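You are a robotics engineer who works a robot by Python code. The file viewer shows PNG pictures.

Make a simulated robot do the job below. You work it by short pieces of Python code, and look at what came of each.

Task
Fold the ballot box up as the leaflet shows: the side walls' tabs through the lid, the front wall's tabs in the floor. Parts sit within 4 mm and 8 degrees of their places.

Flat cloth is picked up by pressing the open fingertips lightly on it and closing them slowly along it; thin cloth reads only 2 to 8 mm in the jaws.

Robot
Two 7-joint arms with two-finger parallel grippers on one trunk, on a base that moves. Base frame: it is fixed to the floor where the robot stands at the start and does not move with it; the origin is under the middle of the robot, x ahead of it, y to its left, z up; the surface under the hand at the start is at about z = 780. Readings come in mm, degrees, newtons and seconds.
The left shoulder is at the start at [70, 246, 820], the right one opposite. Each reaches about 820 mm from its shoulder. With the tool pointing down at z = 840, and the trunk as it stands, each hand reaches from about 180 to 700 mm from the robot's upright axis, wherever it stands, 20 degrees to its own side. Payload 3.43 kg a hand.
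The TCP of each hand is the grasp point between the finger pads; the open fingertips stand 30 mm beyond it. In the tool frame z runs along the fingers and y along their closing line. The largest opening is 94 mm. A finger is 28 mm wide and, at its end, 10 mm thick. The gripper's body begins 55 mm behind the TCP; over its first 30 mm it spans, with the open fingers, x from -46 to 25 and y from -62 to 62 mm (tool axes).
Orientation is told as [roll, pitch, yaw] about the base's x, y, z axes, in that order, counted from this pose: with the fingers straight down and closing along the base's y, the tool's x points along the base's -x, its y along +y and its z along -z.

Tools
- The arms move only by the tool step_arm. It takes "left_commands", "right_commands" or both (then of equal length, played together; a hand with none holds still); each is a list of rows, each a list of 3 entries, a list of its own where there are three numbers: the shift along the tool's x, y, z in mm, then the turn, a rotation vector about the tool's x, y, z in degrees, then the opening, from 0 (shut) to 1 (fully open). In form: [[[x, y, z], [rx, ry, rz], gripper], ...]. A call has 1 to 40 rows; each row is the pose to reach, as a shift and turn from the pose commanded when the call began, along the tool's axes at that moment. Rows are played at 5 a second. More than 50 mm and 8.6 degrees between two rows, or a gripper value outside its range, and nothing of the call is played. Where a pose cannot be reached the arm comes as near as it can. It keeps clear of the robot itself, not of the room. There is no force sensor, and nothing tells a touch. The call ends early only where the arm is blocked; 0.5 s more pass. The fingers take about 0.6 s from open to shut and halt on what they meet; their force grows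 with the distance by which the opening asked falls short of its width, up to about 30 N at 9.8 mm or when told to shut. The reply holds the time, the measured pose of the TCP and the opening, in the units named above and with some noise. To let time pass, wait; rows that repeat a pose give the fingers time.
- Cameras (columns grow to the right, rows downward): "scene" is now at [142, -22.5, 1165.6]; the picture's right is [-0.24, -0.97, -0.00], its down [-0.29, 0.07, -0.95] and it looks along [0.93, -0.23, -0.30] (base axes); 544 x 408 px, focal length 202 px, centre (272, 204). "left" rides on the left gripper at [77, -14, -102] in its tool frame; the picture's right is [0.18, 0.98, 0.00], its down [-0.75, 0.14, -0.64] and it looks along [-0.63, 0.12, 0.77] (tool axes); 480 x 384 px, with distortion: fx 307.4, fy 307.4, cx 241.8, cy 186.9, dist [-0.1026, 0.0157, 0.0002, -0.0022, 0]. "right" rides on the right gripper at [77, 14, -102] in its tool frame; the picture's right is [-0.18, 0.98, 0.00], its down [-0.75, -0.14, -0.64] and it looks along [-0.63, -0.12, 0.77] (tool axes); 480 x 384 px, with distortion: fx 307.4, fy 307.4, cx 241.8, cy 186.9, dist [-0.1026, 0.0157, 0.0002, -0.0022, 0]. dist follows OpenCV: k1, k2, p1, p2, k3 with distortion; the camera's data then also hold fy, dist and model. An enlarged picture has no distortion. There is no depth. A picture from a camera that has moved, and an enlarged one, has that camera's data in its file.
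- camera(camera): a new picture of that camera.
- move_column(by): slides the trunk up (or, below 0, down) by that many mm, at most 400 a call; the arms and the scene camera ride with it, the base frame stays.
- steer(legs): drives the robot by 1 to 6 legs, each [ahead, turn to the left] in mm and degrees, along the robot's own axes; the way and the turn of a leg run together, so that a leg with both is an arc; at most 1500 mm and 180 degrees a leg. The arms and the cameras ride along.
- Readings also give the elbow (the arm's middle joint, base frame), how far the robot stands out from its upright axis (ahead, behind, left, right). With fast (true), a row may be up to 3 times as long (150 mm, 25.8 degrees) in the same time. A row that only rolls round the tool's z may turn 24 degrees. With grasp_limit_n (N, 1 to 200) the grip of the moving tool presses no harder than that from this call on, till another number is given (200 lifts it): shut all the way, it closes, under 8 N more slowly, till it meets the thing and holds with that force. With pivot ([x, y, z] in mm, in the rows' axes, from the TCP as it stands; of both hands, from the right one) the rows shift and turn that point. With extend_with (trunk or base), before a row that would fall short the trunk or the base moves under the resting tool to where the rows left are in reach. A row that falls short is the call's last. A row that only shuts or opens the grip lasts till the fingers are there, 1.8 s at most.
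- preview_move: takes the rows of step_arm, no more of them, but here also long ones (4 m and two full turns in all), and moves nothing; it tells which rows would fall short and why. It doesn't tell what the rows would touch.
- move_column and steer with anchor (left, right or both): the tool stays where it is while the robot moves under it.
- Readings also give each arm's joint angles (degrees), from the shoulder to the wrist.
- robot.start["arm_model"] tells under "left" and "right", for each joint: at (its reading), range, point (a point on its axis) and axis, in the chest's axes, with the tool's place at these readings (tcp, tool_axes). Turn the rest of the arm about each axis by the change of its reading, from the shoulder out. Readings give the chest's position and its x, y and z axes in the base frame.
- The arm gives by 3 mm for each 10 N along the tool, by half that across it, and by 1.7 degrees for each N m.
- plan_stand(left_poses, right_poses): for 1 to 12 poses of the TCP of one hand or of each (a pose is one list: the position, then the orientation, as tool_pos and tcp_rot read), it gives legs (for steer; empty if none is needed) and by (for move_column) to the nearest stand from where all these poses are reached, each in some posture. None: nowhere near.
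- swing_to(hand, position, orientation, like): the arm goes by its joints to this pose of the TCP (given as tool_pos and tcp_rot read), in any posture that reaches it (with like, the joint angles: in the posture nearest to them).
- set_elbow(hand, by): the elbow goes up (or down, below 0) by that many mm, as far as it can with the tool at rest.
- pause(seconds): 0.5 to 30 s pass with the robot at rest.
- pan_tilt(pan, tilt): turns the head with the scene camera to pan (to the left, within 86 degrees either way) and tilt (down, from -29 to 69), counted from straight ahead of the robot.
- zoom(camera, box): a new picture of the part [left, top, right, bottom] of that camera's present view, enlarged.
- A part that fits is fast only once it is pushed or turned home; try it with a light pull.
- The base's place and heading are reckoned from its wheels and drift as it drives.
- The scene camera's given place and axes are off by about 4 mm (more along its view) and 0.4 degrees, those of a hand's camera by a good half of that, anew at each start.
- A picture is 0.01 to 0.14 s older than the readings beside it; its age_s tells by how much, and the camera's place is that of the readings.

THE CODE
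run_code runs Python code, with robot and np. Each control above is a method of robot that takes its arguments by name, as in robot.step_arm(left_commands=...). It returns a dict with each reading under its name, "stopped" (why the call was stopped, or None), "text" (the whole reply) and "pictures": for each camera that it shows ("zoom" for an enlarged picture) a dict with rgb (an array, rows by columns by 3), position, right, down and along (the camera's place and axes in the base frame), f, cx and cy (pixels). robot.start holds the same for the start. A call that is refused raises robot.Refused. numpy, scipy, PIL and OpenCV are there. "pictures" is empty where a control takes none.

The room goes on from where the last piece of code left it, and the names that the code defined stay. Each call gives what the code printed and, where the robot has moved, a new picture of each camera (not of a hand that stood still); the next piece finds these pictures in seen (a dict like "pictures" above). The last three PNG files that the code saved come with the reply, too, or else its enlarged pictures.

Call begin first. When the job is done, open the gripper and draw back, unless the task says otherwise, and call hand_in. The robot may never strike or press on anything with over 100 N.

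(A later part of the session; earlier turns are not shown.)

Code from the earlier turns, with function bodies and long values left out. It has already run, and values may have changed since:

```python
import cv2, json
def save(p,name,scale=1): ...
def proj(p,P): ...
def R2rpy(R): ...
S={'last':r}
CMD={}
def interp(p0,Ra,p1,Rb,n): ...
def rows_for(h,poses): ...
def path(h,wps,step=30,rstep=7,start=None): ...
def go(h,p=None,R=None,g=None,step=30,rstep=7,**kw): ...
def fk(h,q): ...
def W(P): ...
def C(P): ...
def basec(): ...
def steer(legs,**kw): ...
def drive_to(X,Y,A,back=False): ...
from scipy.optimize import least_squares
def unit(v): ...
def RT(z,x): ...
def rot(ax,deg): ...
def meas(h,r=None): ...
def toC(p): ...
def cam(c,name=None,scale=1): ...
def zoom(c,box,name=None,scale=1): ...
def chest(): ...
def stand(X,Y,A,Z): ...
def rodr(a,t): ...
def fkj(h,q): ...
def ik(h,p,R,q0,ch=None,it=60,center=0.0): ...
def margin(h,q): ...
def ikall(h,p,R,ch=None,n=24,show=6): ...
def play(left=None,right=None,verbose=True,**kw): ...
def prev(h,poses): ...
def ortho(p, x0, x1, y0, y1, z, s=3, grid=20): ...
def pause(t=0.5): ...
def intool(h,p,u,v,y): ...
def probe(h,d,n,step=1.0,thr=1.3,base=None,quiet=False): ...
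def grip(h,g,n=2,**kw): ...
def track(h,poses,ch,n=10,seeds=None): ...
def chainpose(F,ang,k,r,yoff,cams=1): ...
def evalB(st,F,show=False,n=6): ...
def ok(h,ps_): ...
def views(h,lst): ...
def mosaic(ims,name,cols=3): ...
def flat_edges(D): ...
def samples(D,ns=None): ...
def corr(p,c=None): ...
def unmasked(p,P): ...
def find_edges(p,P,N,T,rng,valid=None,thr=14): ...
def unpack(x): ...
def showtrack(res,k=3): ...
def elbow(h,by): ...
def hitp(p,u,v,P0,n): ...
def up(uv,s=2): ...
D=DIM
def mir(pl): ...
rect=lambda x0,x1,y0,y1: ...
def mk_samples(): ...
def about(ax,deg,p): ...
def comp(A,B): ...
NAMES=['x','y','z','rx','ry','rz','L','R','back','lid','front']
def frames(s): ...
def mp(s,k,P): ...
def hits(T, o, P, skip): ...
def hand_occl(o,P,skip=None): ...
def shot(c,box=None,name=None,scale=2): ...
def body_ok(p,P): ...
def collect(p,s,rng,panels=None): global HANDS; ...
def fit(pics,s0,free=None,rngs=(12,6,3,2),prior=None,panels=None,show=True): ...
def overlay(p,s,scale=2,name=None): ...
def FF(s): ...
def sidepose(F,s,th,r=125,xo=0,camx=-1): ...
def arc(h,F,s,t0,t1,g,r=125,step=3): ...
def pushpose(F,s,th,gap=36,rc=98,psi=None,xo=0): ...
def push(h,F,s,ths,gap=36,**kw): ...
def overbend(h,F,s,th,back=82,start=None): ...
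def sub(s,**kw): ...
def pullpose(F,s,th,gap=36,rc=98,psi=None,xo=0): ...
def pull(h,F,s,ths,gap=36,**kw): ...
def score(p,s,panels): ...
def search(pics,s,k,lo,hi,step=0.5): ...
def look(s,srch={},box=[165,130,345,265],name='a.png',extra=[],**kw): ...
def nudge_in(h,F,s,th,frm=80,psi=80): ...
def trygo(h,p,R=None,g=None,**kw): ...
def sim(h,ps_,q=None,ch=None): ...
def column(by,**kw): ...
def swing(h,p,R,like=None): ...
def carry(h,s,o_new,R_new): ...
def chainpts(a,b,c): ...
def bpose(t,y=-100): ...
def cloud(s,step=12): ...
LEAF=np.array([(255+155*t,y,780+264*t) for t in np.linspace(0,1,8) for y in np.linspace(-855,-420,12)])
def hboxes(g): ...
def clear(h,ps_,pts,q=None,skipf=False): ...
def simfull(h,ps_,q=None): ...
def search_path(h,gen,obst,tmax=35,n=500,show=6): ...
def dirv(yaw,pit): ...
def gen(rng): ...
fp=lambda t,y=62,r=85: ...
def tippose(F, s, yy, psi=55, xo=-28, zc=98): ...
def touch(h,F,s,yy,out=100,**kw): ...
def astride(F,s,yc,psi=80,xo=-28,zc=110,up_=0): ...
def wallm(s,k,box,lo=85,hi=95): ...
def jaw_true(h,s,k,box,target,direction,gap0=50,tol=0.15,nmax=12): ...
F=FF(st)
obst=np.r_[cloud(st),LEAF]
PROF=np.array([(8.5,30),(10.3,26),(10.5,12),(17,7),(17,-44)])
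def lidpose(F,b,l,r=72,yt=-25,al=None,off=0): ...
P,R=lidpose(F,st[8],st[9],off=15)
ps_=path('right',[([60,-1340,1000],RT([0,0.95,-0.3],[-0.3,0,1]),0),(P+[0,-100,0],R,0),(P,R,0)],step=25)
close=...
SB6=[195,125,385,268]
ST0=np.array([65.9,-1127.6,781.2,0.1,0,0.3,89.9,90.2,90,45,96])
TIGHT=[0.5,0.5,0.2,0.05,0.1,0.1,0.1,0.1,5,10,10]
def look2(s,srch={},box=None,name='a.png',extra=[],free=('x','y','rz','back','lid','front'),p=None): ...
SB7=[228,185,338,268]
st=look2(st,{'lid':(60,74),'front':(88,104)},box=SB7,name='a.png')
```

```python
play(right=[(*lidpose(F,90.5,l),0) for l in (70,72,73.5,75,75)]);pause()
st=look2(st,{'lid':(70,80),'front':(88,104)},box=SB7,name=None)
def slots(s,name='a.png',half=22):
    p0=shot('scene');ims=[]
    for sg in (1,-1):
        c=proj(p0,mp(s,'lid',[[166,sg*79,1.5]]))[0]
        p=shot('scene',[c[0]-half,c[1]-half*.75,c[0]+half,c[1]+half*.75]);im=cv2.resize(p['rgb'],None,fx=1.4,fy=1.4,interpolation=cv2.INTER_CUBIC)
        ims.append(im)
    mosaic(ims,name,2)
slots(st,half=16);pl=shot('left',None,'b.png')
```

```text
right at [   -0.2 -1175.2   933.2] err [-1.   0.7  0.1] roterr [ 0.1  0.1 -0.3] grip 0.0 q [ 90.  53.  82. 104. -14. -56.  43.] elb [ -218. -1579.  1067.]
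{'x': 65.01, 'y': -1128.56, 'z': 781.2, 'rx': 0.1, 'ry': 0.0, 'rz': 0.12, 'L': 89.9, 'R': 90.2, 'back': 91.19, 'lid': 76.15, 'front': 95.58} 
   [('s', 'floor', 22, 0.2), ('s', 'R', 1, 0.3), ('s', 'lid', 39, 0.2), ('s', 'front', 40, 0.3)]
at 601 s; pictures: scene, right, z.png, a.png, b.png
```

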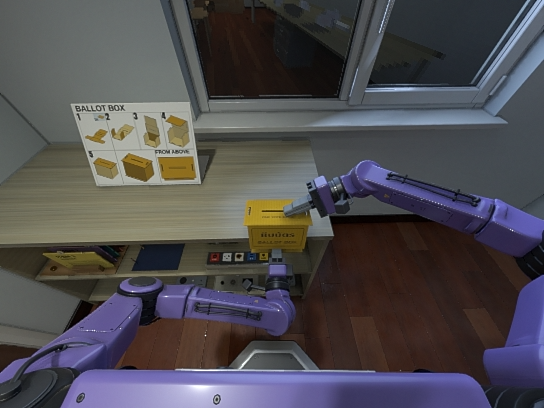

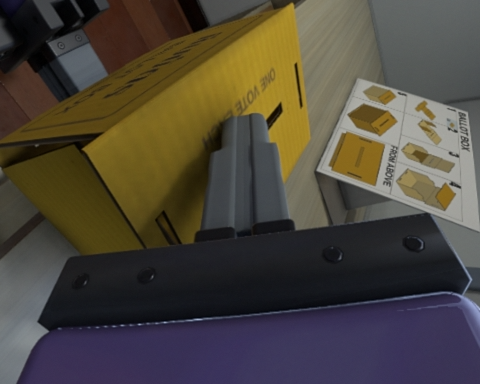

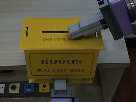

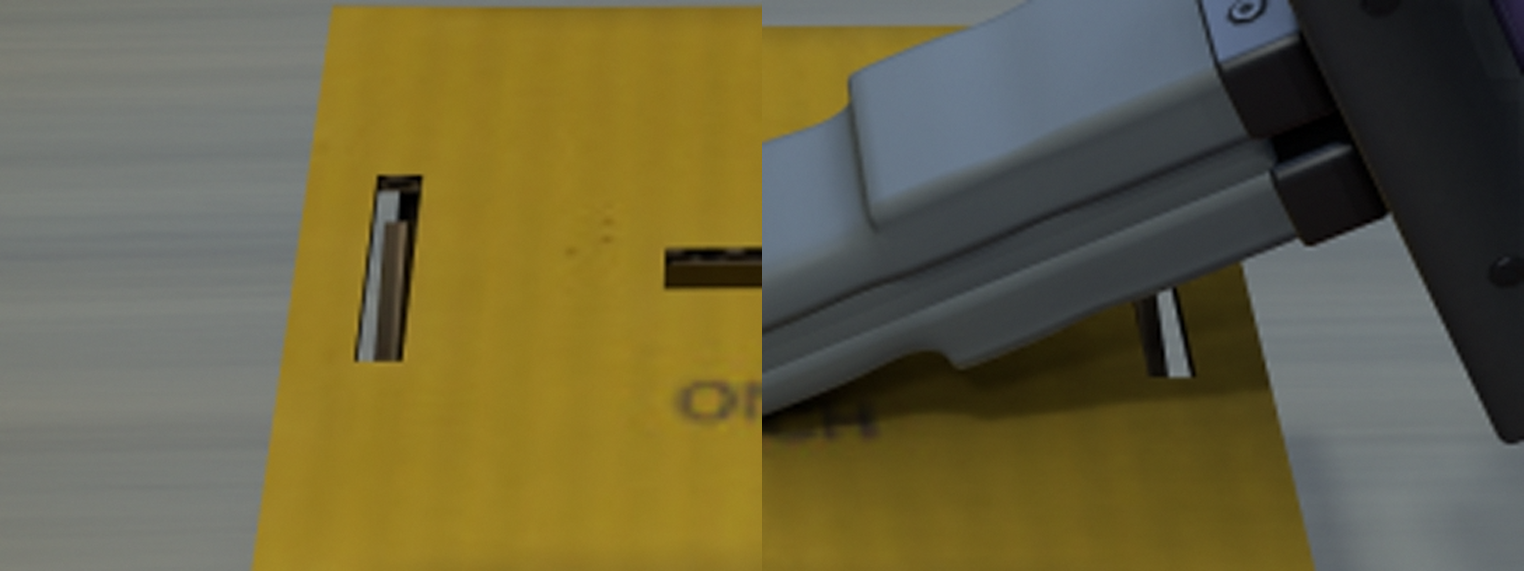

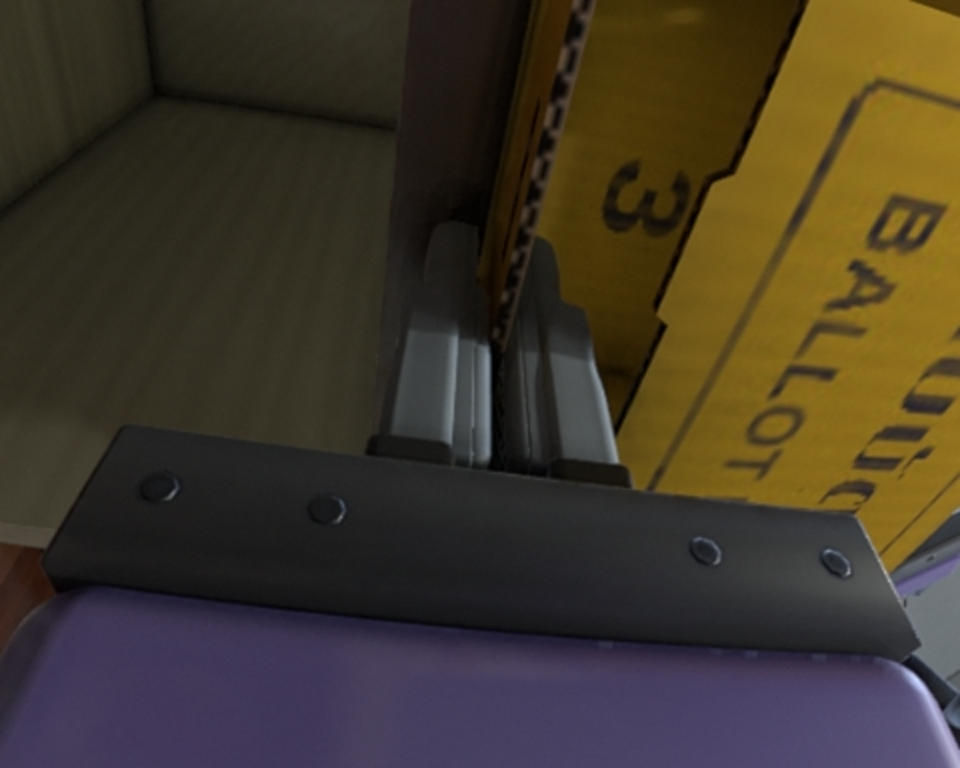

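```python
pause(3)
play(right=[(*lidpose(F,90.5,l),0) for l in np.linspace(75,52,10)[1:]]+[(*lidpose(F,b,l),0) for b,l in zip(np.linspace(90,60,11)[1:],np.linspace(52,42,11)[1:])]+[(*lidpose(F,60,42,off=o_),0) for o_ in (5,10,15)]);pause()
st=look2(st,{'back':(52,72),'lid':(35,60),'front':(88,104)},box=SB6,name='a.png',free=('x','y','rz','back','lid','front'))
```

```text
right at [  139.3 -1180.6   956.4] err [-0.6  1.1  0.2] roterr [-0.1 -0.1  0.1] grip 0.0 q [ 82.  32.  83.  60.  27. -79.  86.] elb [ -154. -1494.  1036.]
{'x': 66.15, 'y': -1127.88, 'z': 781.2, 'rx': 0.1, 'ry': 0.0, 'rz': 0.13, 'L': 89.9, 'R': 90.2, 'back': 53.32, 'lid': 48.41, 'front': 87.79} 
   [('s', 'floor', 43, 0.2), ('s', 'L', 17, 0.1), ('s', 'R', 23, 0.2), ('s', 'lid', 2, 0.1), ('s', 'front', 22, 0.5)]
at 609 s; pictures: scene, right, a.png
```

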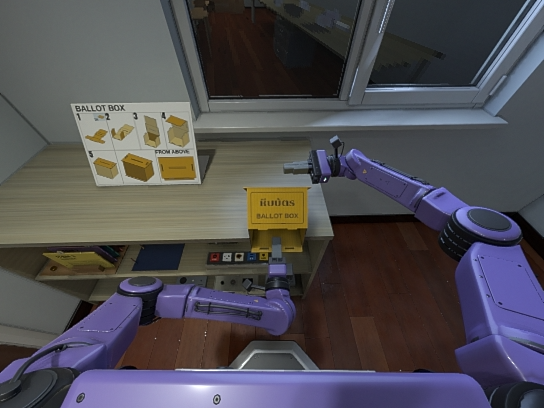

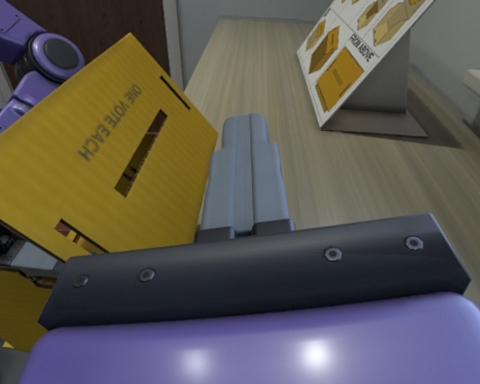

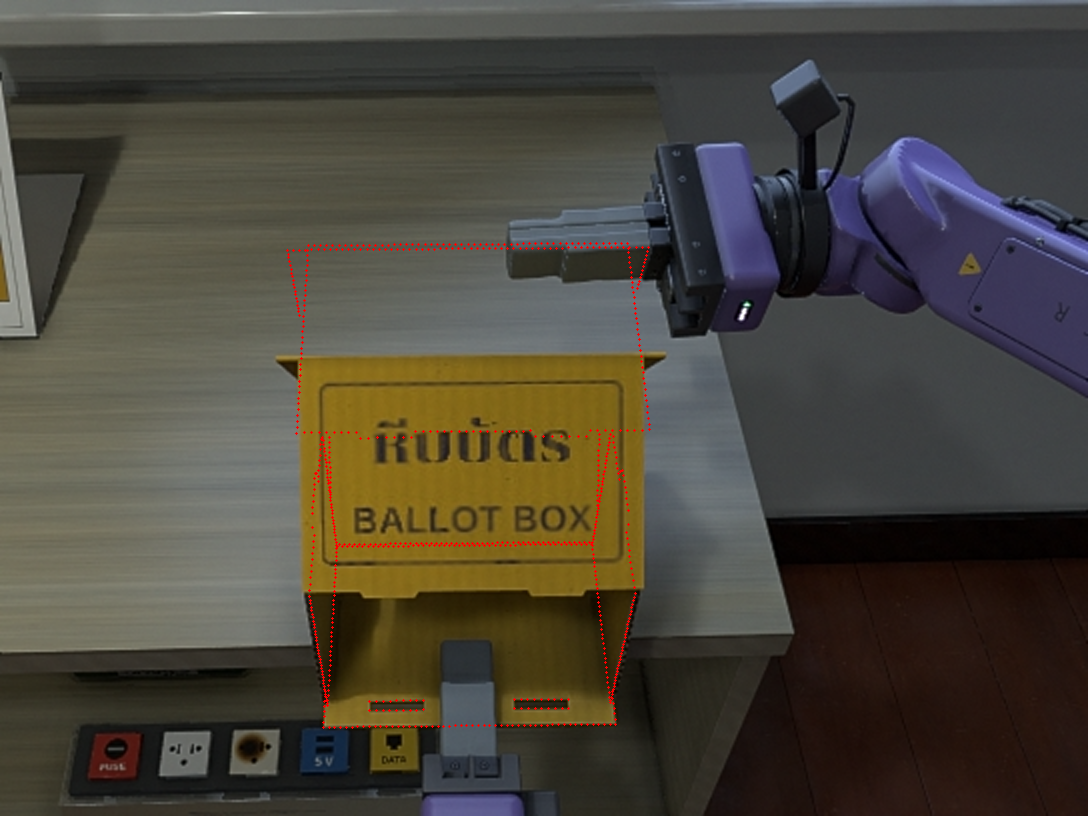

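```python
p=S['pic'];pr=shot('right',None,'z.png')
def ptfit(s,obs,free):
    idx=[NAMES.index(k) for k in free];s=s.copy()
    def res(x):
        s1=s.copy();s1[idx]=x
        return np.concatenate([proj(p_,mp(s1,k,[Pl]))[0]-np.array(uv) for p_,k,Pl,uv in obs])
    r=least_squares(res,s[idx]);s[idx]=r.x;print(dict(zip(free,r.x.round(1).tolist())),r.fun.round(1));return s
st=ptfit(sub(st,back=70,lid=50,front=95),[(p,'lid',[D['x2'],D['wl'],0],up((276,357))),(p,'lid',[D['x2'],-D['wl'],0],up((666,354))),(p,'front',[D['x3'],D['wfr'],0],up((303,591))),(p,'front',[D['x3'],-D['wfr'],0],up((644,588))),(pr,'lid',[D['x2'],D['wl'],-1.5],(132,34)),(pr,'lid',[D['x1']-1.5,D['wl'],-1.5],(217,134))],['back','lid','front'])
st=look2(st,p=p,extra=[pr]);overlay(pr,st,name='b.png');
```

```text
{'back': 69.6, 'lid': 57.5, 'front': 93.5} [ 0.3 -1.  -0.4 -1.1 -0.7 -0.3  0.2 -0.5 -2.9  0.8  0.7  3.1]
{'x': 66.18, 'y': -1127.8, 'z': 781.2, 'rx': 0.1, 'ry': 0.0, 'rz': 0.12, 'L': 89.9, 'R': 90.2, 'back': 67.17, 'lid': 59.98, 'front': 91.97} 
   [('s', 'floor', 43, 0.2), ('s', 'L', 17, 0.2), ('s', 'R', 20, 0.1), ('s', 'lid', 15, 0.8), ('s', 'front', 36, 0.3), ('r', 'lid', 24, 0.2)]
at 609 s; pictures: z.png, a.png, b.png
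```

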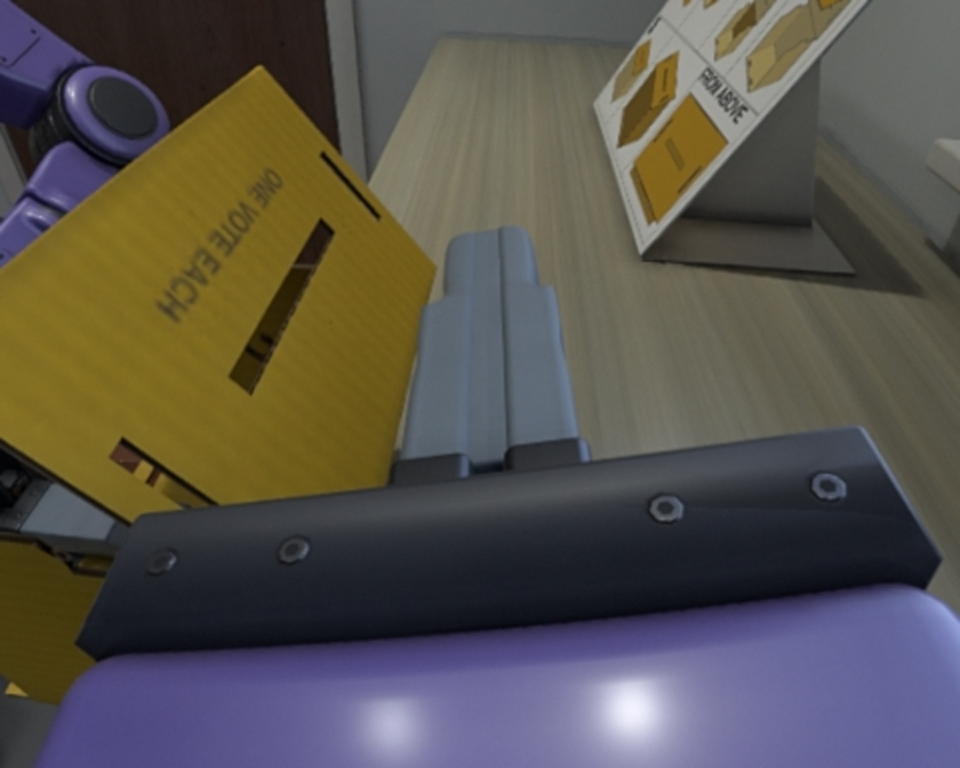

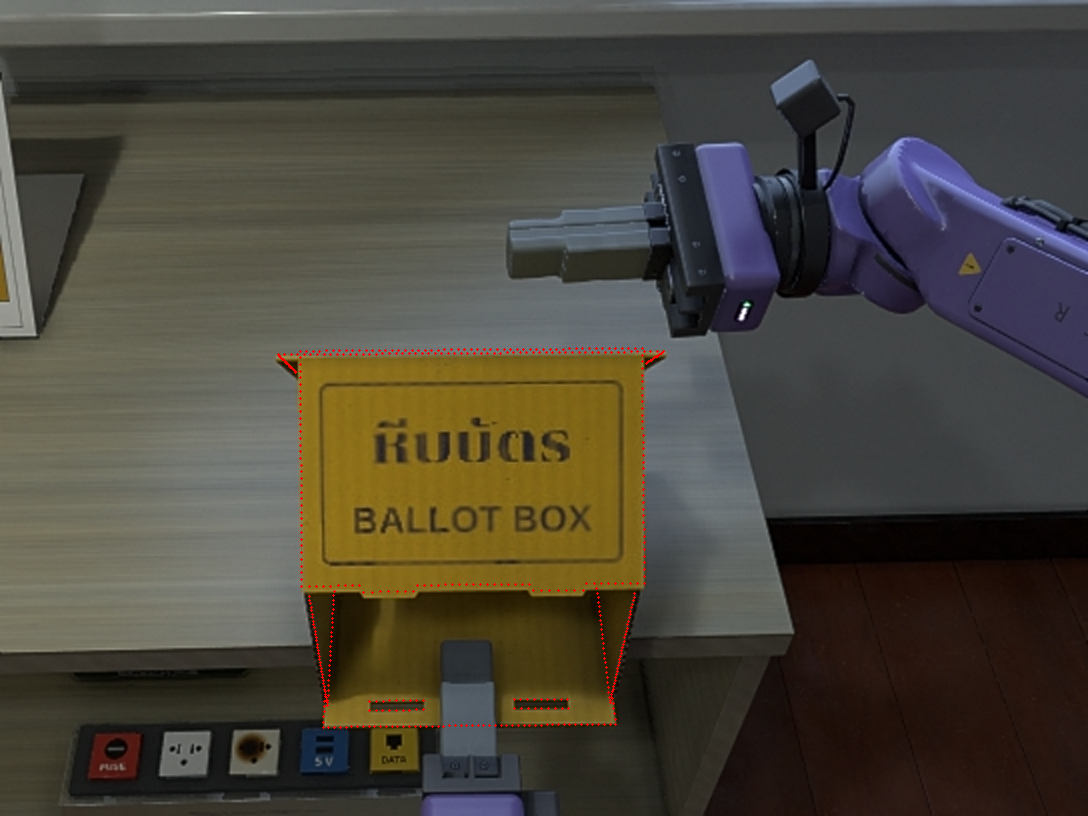

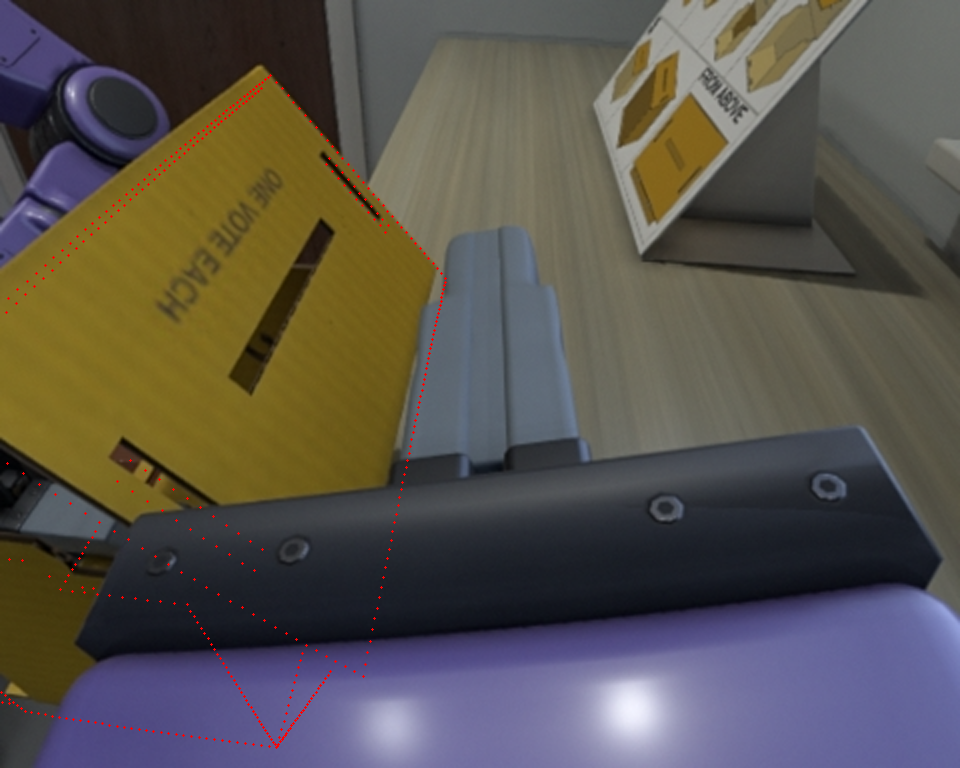

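```python
st=sub(st,back=69.6,lid=57.5,front=93.5)
trygo('right',CMD['right'][0]+[30,-60,30],step=15)
grip('left',0.16,n=3)
trygo('left',[-67,-1126,781.5],step=6)
grip('left',0,n=4)
trygo('left',[-37,-1126,781.5],step=4)
trygo('right',[40,-1340,950],RT([0,1,0.05],[0,0,1]),1,step=25)
pause();pr=shot('right',[110,0,370,208]);p=shot('scene',SB6)
st=sub(st,x=st[0]+30)
st=fit([p,pr],st,free=['x','y','rz','back','lid','front'],rngs=(10,6,3,2),prior=[3,3,1,1,1,1,1,1,5,5,5]);overlay(p,st,name='a.png');overlay(pr,st,name='b.png');
```

```text
right at [  169.6 -1240.3   987.7] err [-0.3  1.3  1.5] roterr [-0.1 -0.2 -0.1] grip 0.0 q [ 84.  30.  84.  45.  32. -95.  97.] elb [ -147. -1483.  1041.]
left at [  -38.2 -1127.4   780.5] err [ 0.8 -1.4 -1.5] roterr [0.1 0.  0.1] grip 15.0 q [ 42.  20.  79. 106. -90. 118. 150.] elb [-210. -801.  858.]
left at [  -64.4 -1127.8   780.2] err [ 2.6 -1.8 -1.3] roterr [0.2 0.  0.1] grip 15.0 q [ 40.  20.  78. 108. -96. 122. 146.] elb [-222. -799.  850.]
left at [  -64.5 -1127.9   780.4] err [ 2.5 -1.9 -1.1] roterr [ 0.1 -0.3 -0. ] grip 2.4 q [ 40.  20.  78. 108. -96. 122. 146.] elb [-222. -799.  850.]
left at [  -36.6 -1127.    781. ] err [ 0.4 -1.  -0.5] roterr [ 0.1 -0.3 -0.1] grip 2.4 q [ 43.  20.  79. 106. -90. 119. 150.] elb [-208. -803.  863.]
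right at [   37.6 -1338.2   949. ] err [-2.4  1.8 -1. ] roterr [-0.4  0.1 -0.3] grip 94.0 q [ 80.  66.  82.  87.  30. -84.  95.] elb [ -266. -1616.  1044.]
{'x': 95.15, 'y': -1127.09, 'z': 781.2, 'rx': 0.1, 'ry': 0.0, 'rz': 0.2, 'L': 89.9, 'R': 90.2, 'back': 69.72, 'lid': 54.63, 'front': 97.05} 
   [('s', 'floor', 44, 0.2), ('s', 'L', 21, 0.1), ('s', 'R', 21, 0.5), ('s', 'lid', 21, 0.4), ('s', 'front', 34, 0.1), ('r', 'L', 11, 0.4), ('r', 'R', 11, 1.0), ('r', 'back', 21, 0.2), ('r', 'front', 63, 0.2)]
at 620 s; pictures: scene, right, left, a.png, b.png
```

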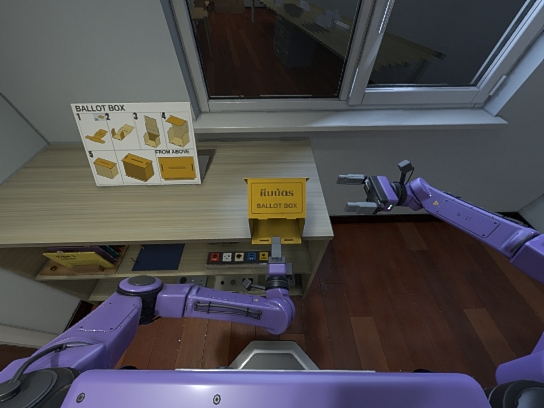

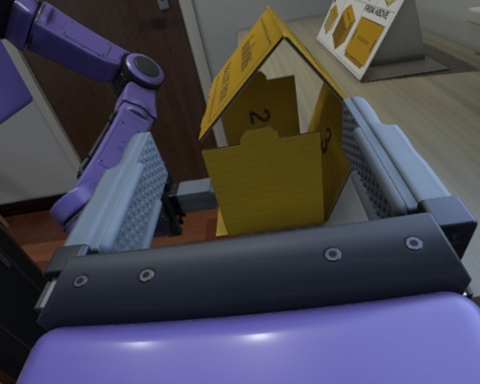

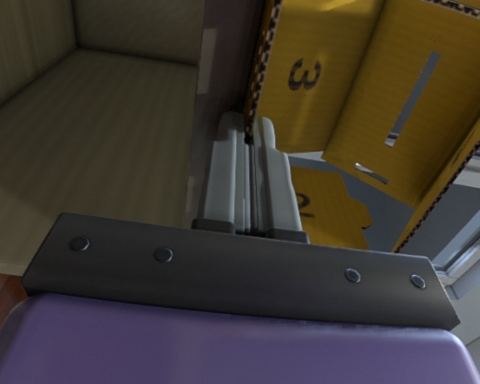

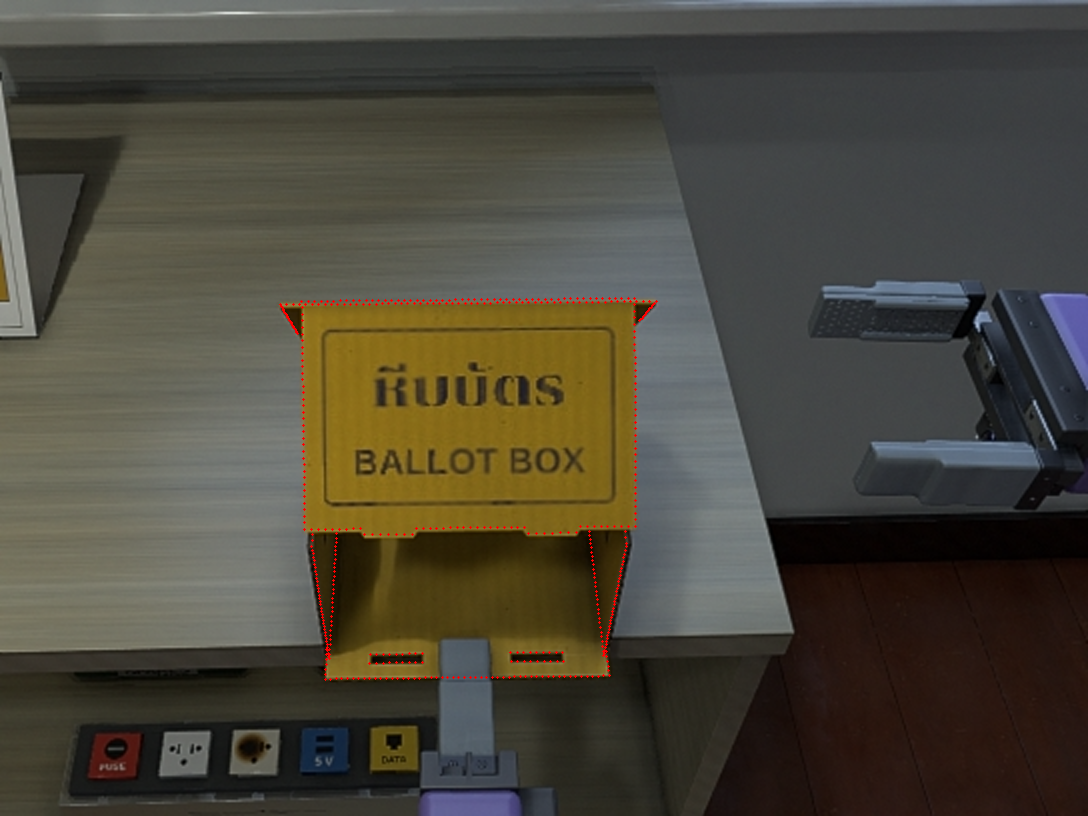

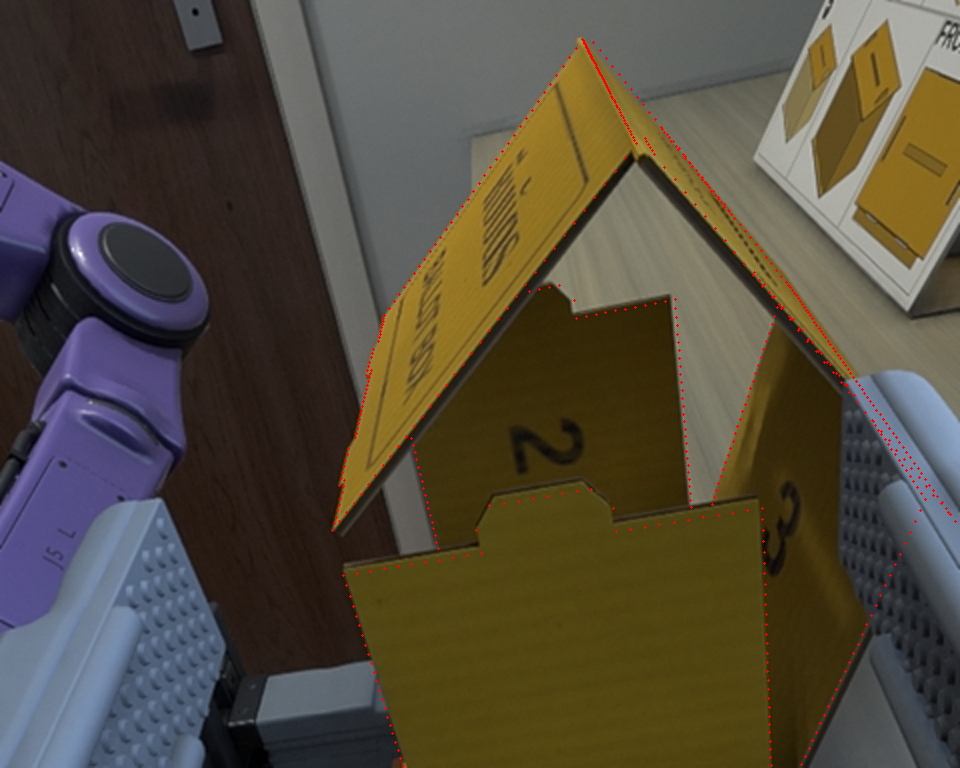

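```python
F=FF(st);obst=np.r_[cloud(st),LEAF]
P,R=lidpose(F,st[8],st[9],off=15)
ps_=path('right',[([60,-1340,980],None,0),(P+[0,-100,10],R,0),(P,R,0)],step=20)
print(sim('right',ps_),clear('right',ps_,obst));o_,t=ok('right',ps_);assert o_,t
play(right=ps_)
play(right=[(*lidpose(F,st[8],st[9],off=o_),0) for o_ in (10,5,2,0)]+[(*lidpose(F,b,l),0) for b,l in zip(np.linspace(st[8],90.5,14),np.linspace(st[9],61,14))]);pause()
SB7=[225,175,335,258]
st=look2(sub(st,back=90),{'lid':(54,70),'front':(88,104)},box=SB7,name=None)
play(right=[(*lidpose(F,90.5,l),0) for l in (63,65,67,69,71,73,74.5,76,77,77)]);pause()
st=look2(st,{'lid':(70,82),'front':(88,104)},box=SB7,name='c.png')
slots(st,half=16);pl=shot('left',None,'b.png')
```

```text
('m52 e0.000 jump6', array([ 84.,  30.,  86.,  57.,  20., -89.,  76.]), array([ -147., -1484.,  1042.])) ('obj', (11, 13, 0), 'counter', (120, 13, 2))
right at [  122.6 -1176.6   965. ] err [ 0.4  2.4 -0.1] roterr [-0.3  0.4  0.1] grip 0.1 q [ 85.  30.  84.  57.  21. -89.  76.] elb [ -144. -1482.  1045.]
right at [   41.8 -1173.7   947.3] err [-0.1  1.5  0. ] roterr [ 0.2  0.1 -0.2] grip 0.1 q [ 89.  44.  84.  87.  -3. -72.  56.] elb [ -181. -1545.  1065.]
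{'x': 94.96, 'y': -1127.09, 'z': 781.2, 'rx': 0.1, 'ry': 0.0, 'rz': 0.22, 'L': 89.9, 'R': 90.2, 'back': 89.92, 'lid': 64.82, 'front': 94.68} 
   [('s', 'floor', 29, 0.0), ('s', 'lid', 53, 0.1), ('s', 'front', 42, 0.1)]
right at [   27.6 -1173.8   930.7] err [-1.3  1.4 -0. ] roterr [-0.1  0.1  0. ] grip 0.1 q [ 88.  50.  84.  97. -14. -60.  42.] elb [ -200. -1563.  1059.]
{'x': 94.95, 'y': -1127.19, 'z': 781.2, 'rx': 0.1, 'ry': 0.0, 'rz': 0.21, 'L': 89.9, 'R': 90.2, 'back': 90.94, 'lid': 79.3, 'front': 94.49} 
   [('s', 'floor', 28, 0.0), ('s', 'lid', 41, 0.2), ('s', 'front', 40, 0.3)]
at 631 s; pictures: scene, right, c.png, a.png, b.png
```

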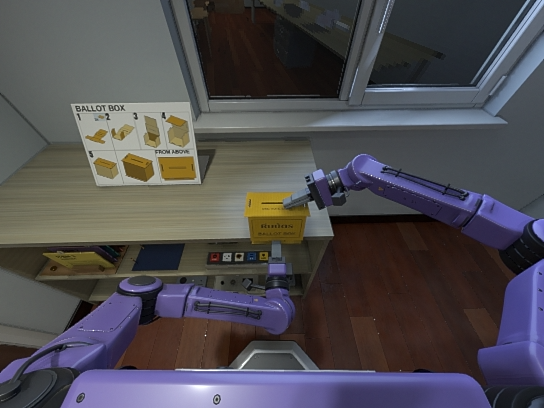

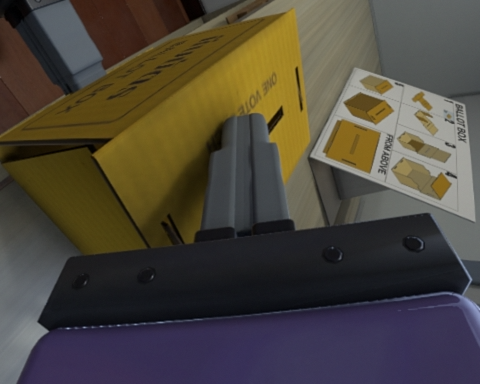

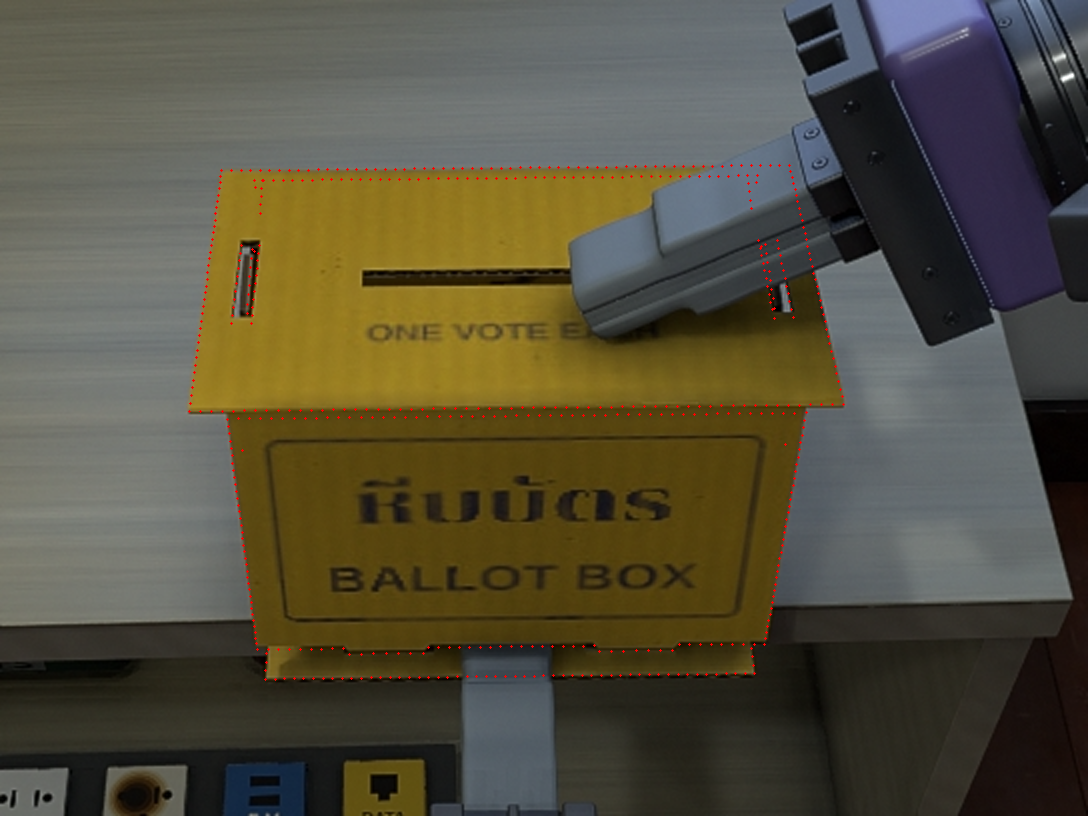

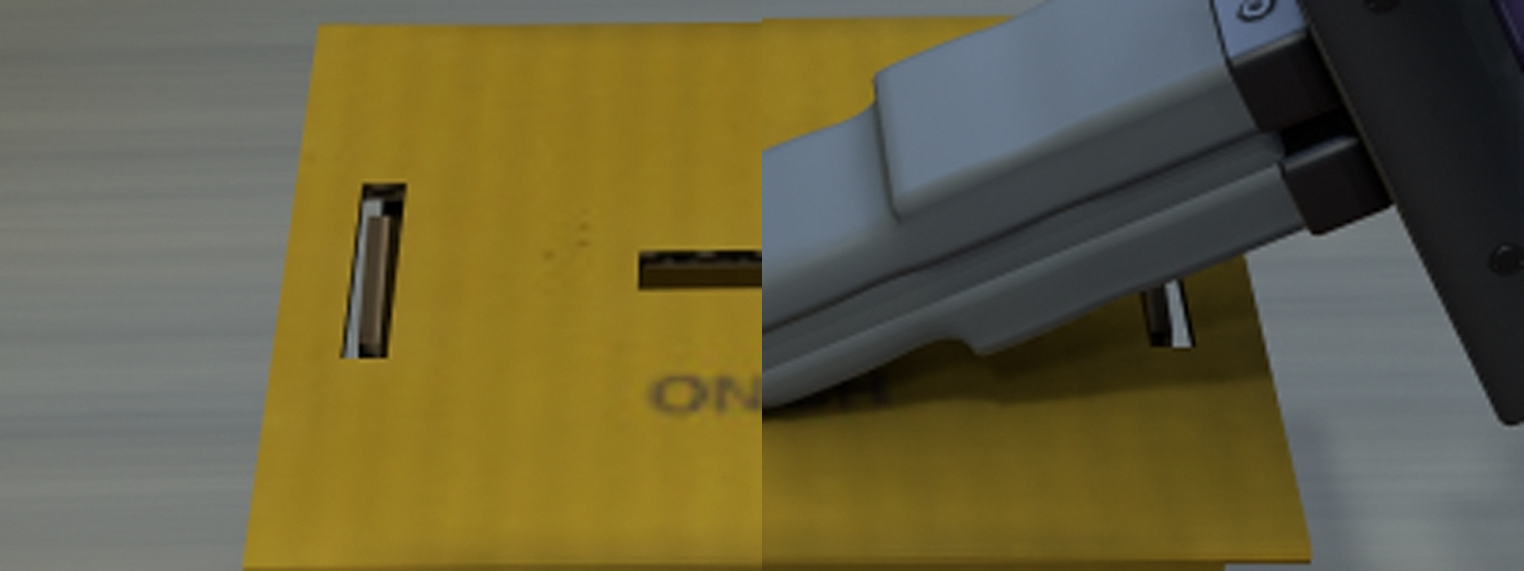

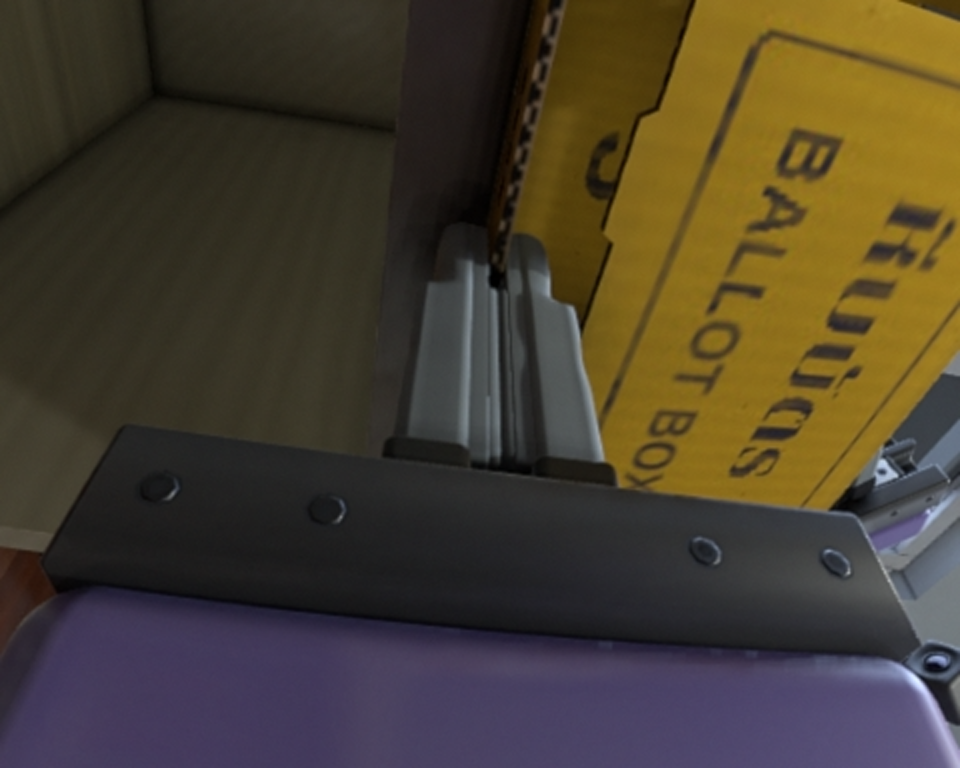

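```python
grip('left',0.095,n=4)
trygo('left',[-80,-1126,781],step=5)
trygo('left',[-85,-1126,830],None,1.0,step=10)
pause();st=look2(st,{'lid':(72,84),'front':(88,104)},box=SB7,name='a.png');pl=shot('left',None,'b.png')
```

```text
left at [  -36.9 -1126.3   779.5] err [ 0.1 -0.3 -2. ] roterr [ 0.1 -0.3 -0. ] grip 8.9 q [ 43.  20.  79. 105. -90. 118. 150.] elb [-214. -801.  860.]
left at [  -78.8 -1126.4   780.5] err [ 1.2 -0.4 -0.5] roterr [ 0.1 -0.4 -0.1] grip 8.9 q [ 38.  20.  78. 109. -99. 124. 144.] elb [-231. -798.  847.]
left at [  -83.7 -1126.3   828.9] err [ 1.3 -0.3 -1.1] roterr [ 0.1 -0.5 -0.1] grip 94.1 q [  39.   21.   81.  117. -100.  126.  135.] elb [-224. -795.  852.]
{'x': 94.75, 'y': -1127.39, 'z': 781.2, 'rx': 0.1, 'ry': 0.0, 'rz': 0.16, 'L': 89.9, 'R': 90.2, 'back': 90.8, 'lid': 79.2, 'front': 94.66} 
   [('s', 'floor', 27, 0.1), ('s', 'lid', 41, 0.3), ('s', 'front', 40, 0.3)]
at 636 s; pictures: scene, left, a.png, b.png
```

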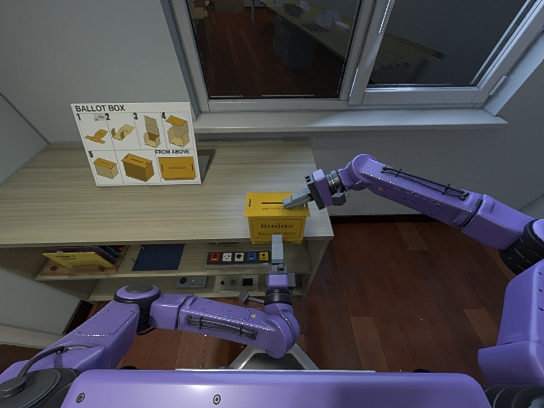

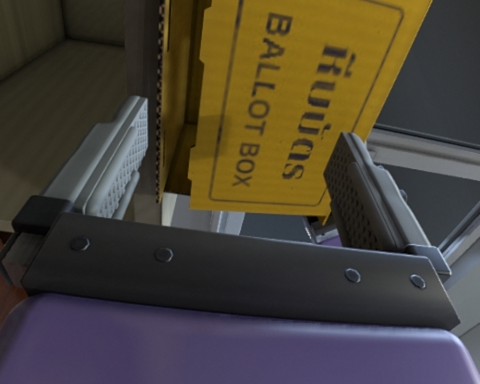

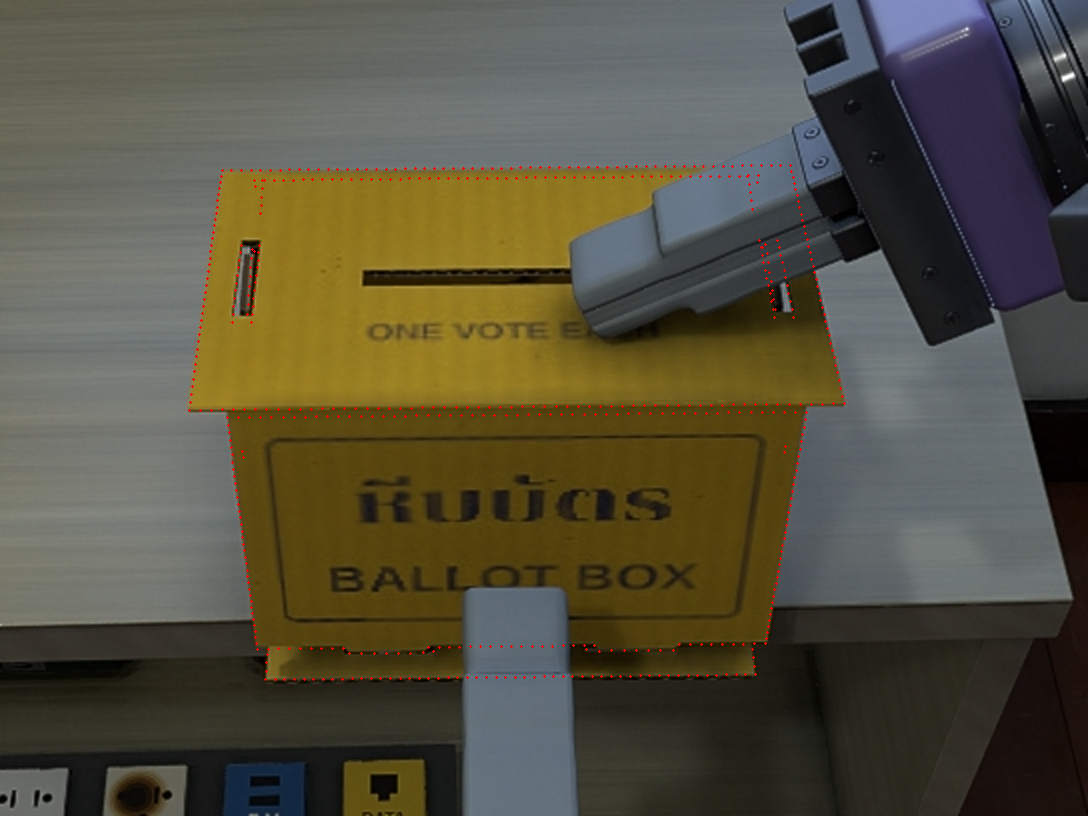

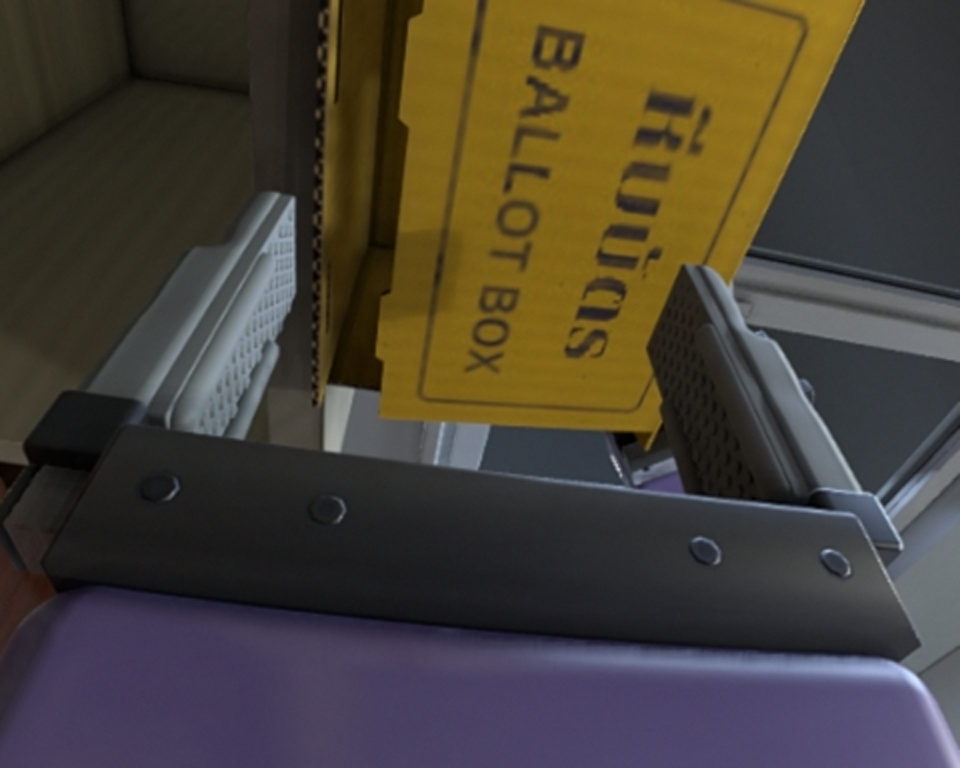

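```python
trygo('left',[-85,-1105,850],None,1.0,step=10)
play(right=[(*lidpose(F,90.5,l),0) for l in (78,79.5,81,82.5,84,85,85)]);pause()
st=look2(st,{'lid':(80,92),'front':(86,100)},box=SB7,name='a.png');pl=shot('left',[90,0,330,200],'b.png');print(meas('right')[0]-CMD['right'][0])
```

```text
left at [  -84.  -1104.6   848.6] err [ 1.   0.4 -1.4] roterr [ 0.1 -0.5 -0.2] grip 94.1 q [ 39.  25.  83. 124. -99. 125. 133.] elb [-226. -775.  856.]
right at [   23.7 -1173.9   920.6] err [-0.7  1.3 -0.6] roterr [-0.2  0.1 -0.1] grip 0.1 q [ 87.  52.  84. 101. -20. -53.  35.] elb [ -209. -1573.  1056.]
{'x': 94.64, 'y': -1127.38, 'z': 781.2, 'rx': 0.1, 'ry': 0.0, 'rz': 0.12, 'L': 89.9, 'R': 90.2, 'back': 90.62, 'lid': 87.82, 'front': 92.76} 
   [('s', 'floor', 31, 0.1), ('s', 'lid', 40, 0.2), ('s', 'front', 39, 0.3)]
[-0.7  1.2 -0.6]
at 640 s; pictures: scene, right, left, a.png, b.png
```

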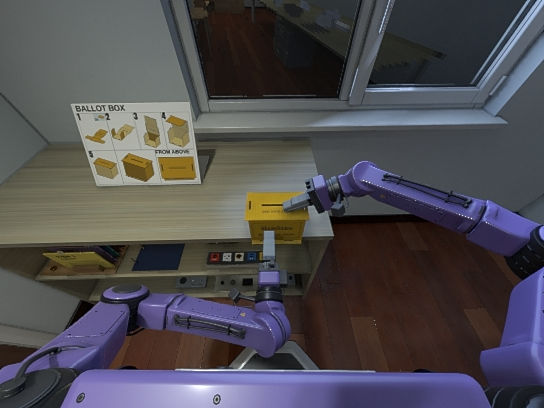

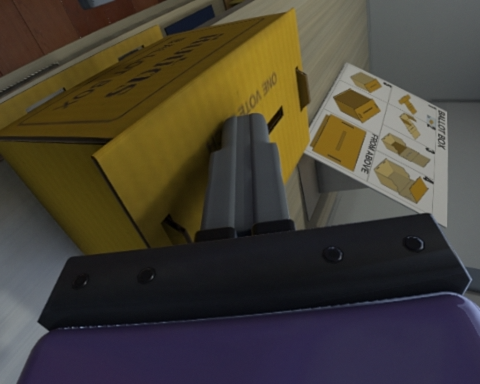

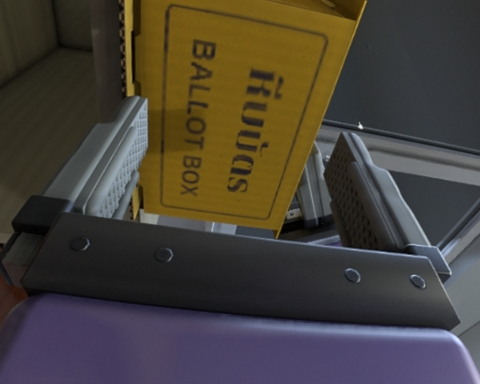

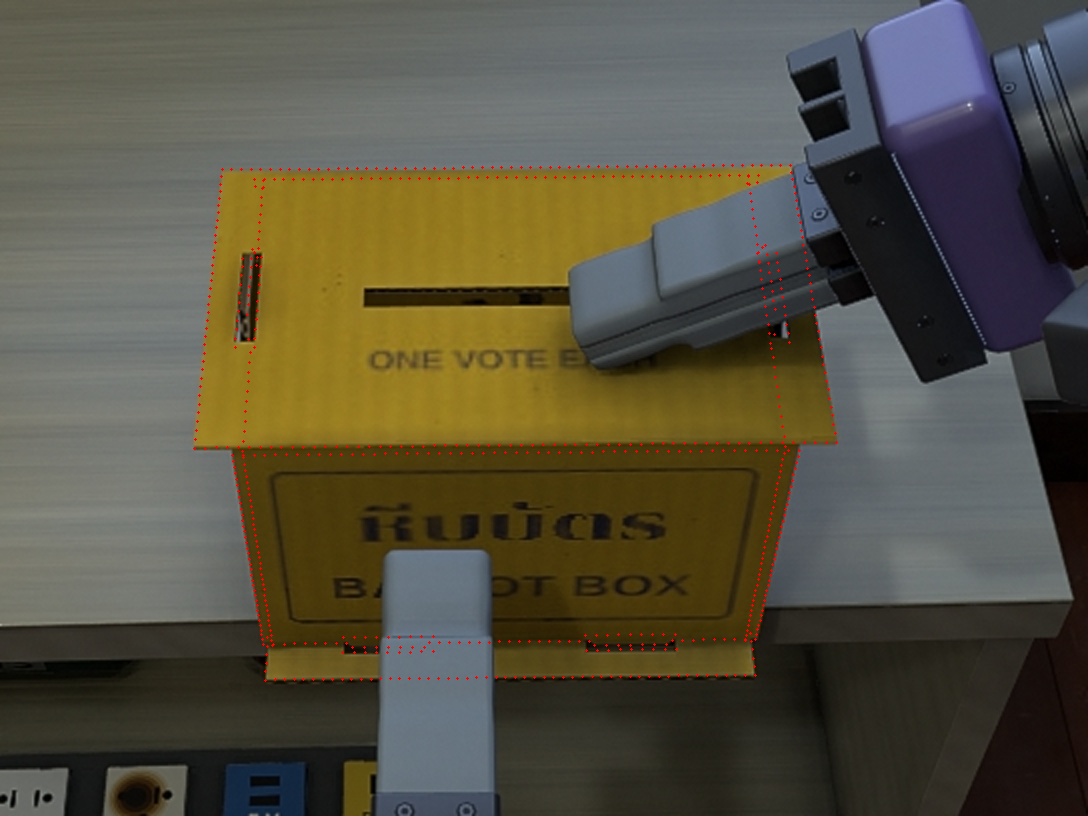

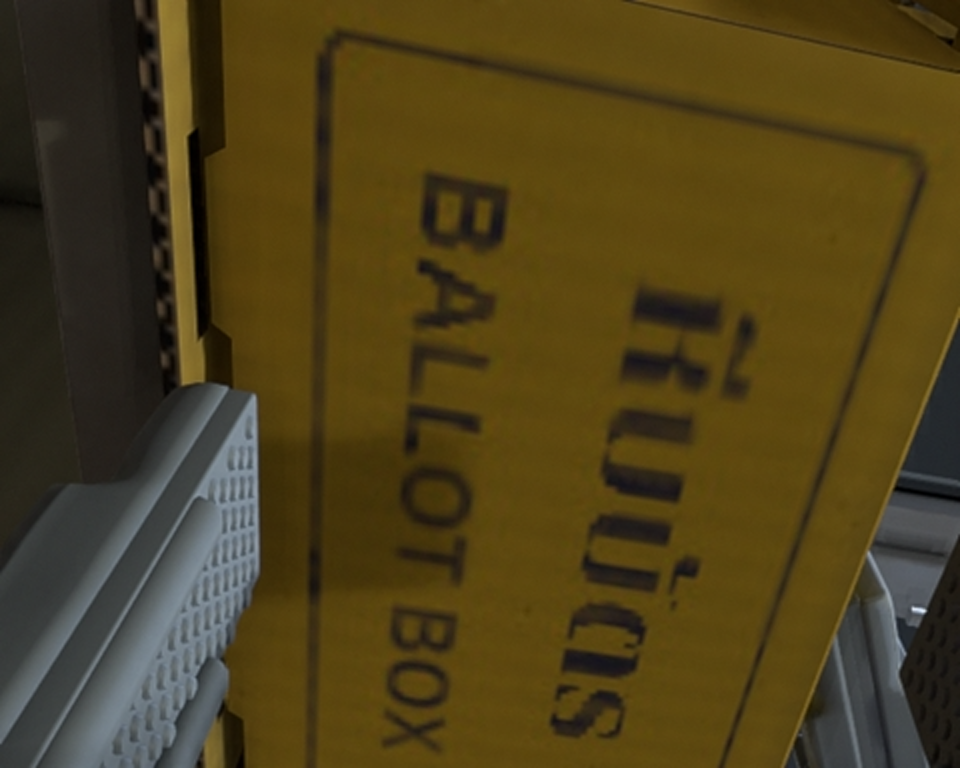

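```python
for l in (86,87,88,89,90):
    play(right=[(*lidpose(F,90.5,l),0)]*3,verbose=False);e=meas('right')[0]-CMD['right'][0];print(l,meas('right')[0],e)
    if e[2]>2.0: break
pause();st=look2(st,{'lid':(84,94),'front':(84,98)},box=SB7,name='a.png');pl=shot('left',[90,0,330,200],'b.png');pr=shot('right',None,'c.png')
```

```text
86 [   23.1 -1174.5   919.7] [-0.7  0.7 -0.3]
87 [   20.8 -1173.5   919.2] [-2.6  1.7  0.4]
88 [   21.4 -1173.3   918.7] [-1.6  1.9  1.2]
89 [   21.4 -1173.2   918.5] [-1.2  2.   2.2]
{'x': 94.21, 'y': -1127.24, 'z': 781.2, 'rx': 0.1, 'ry': 0.0, 'rz': 0.05, 'L': 89.9, 'R': 90.2, 'back': 90.79, 'lid': 89.07, 'front': 91.89} 
   [('s', 'floor', 26, 0.1), ('s', 'lid', 40, 0.2), ('s', 'front', 38, 0.4)]
at 643 s; pictures: scene, right, a.png, b.png, c.png
```

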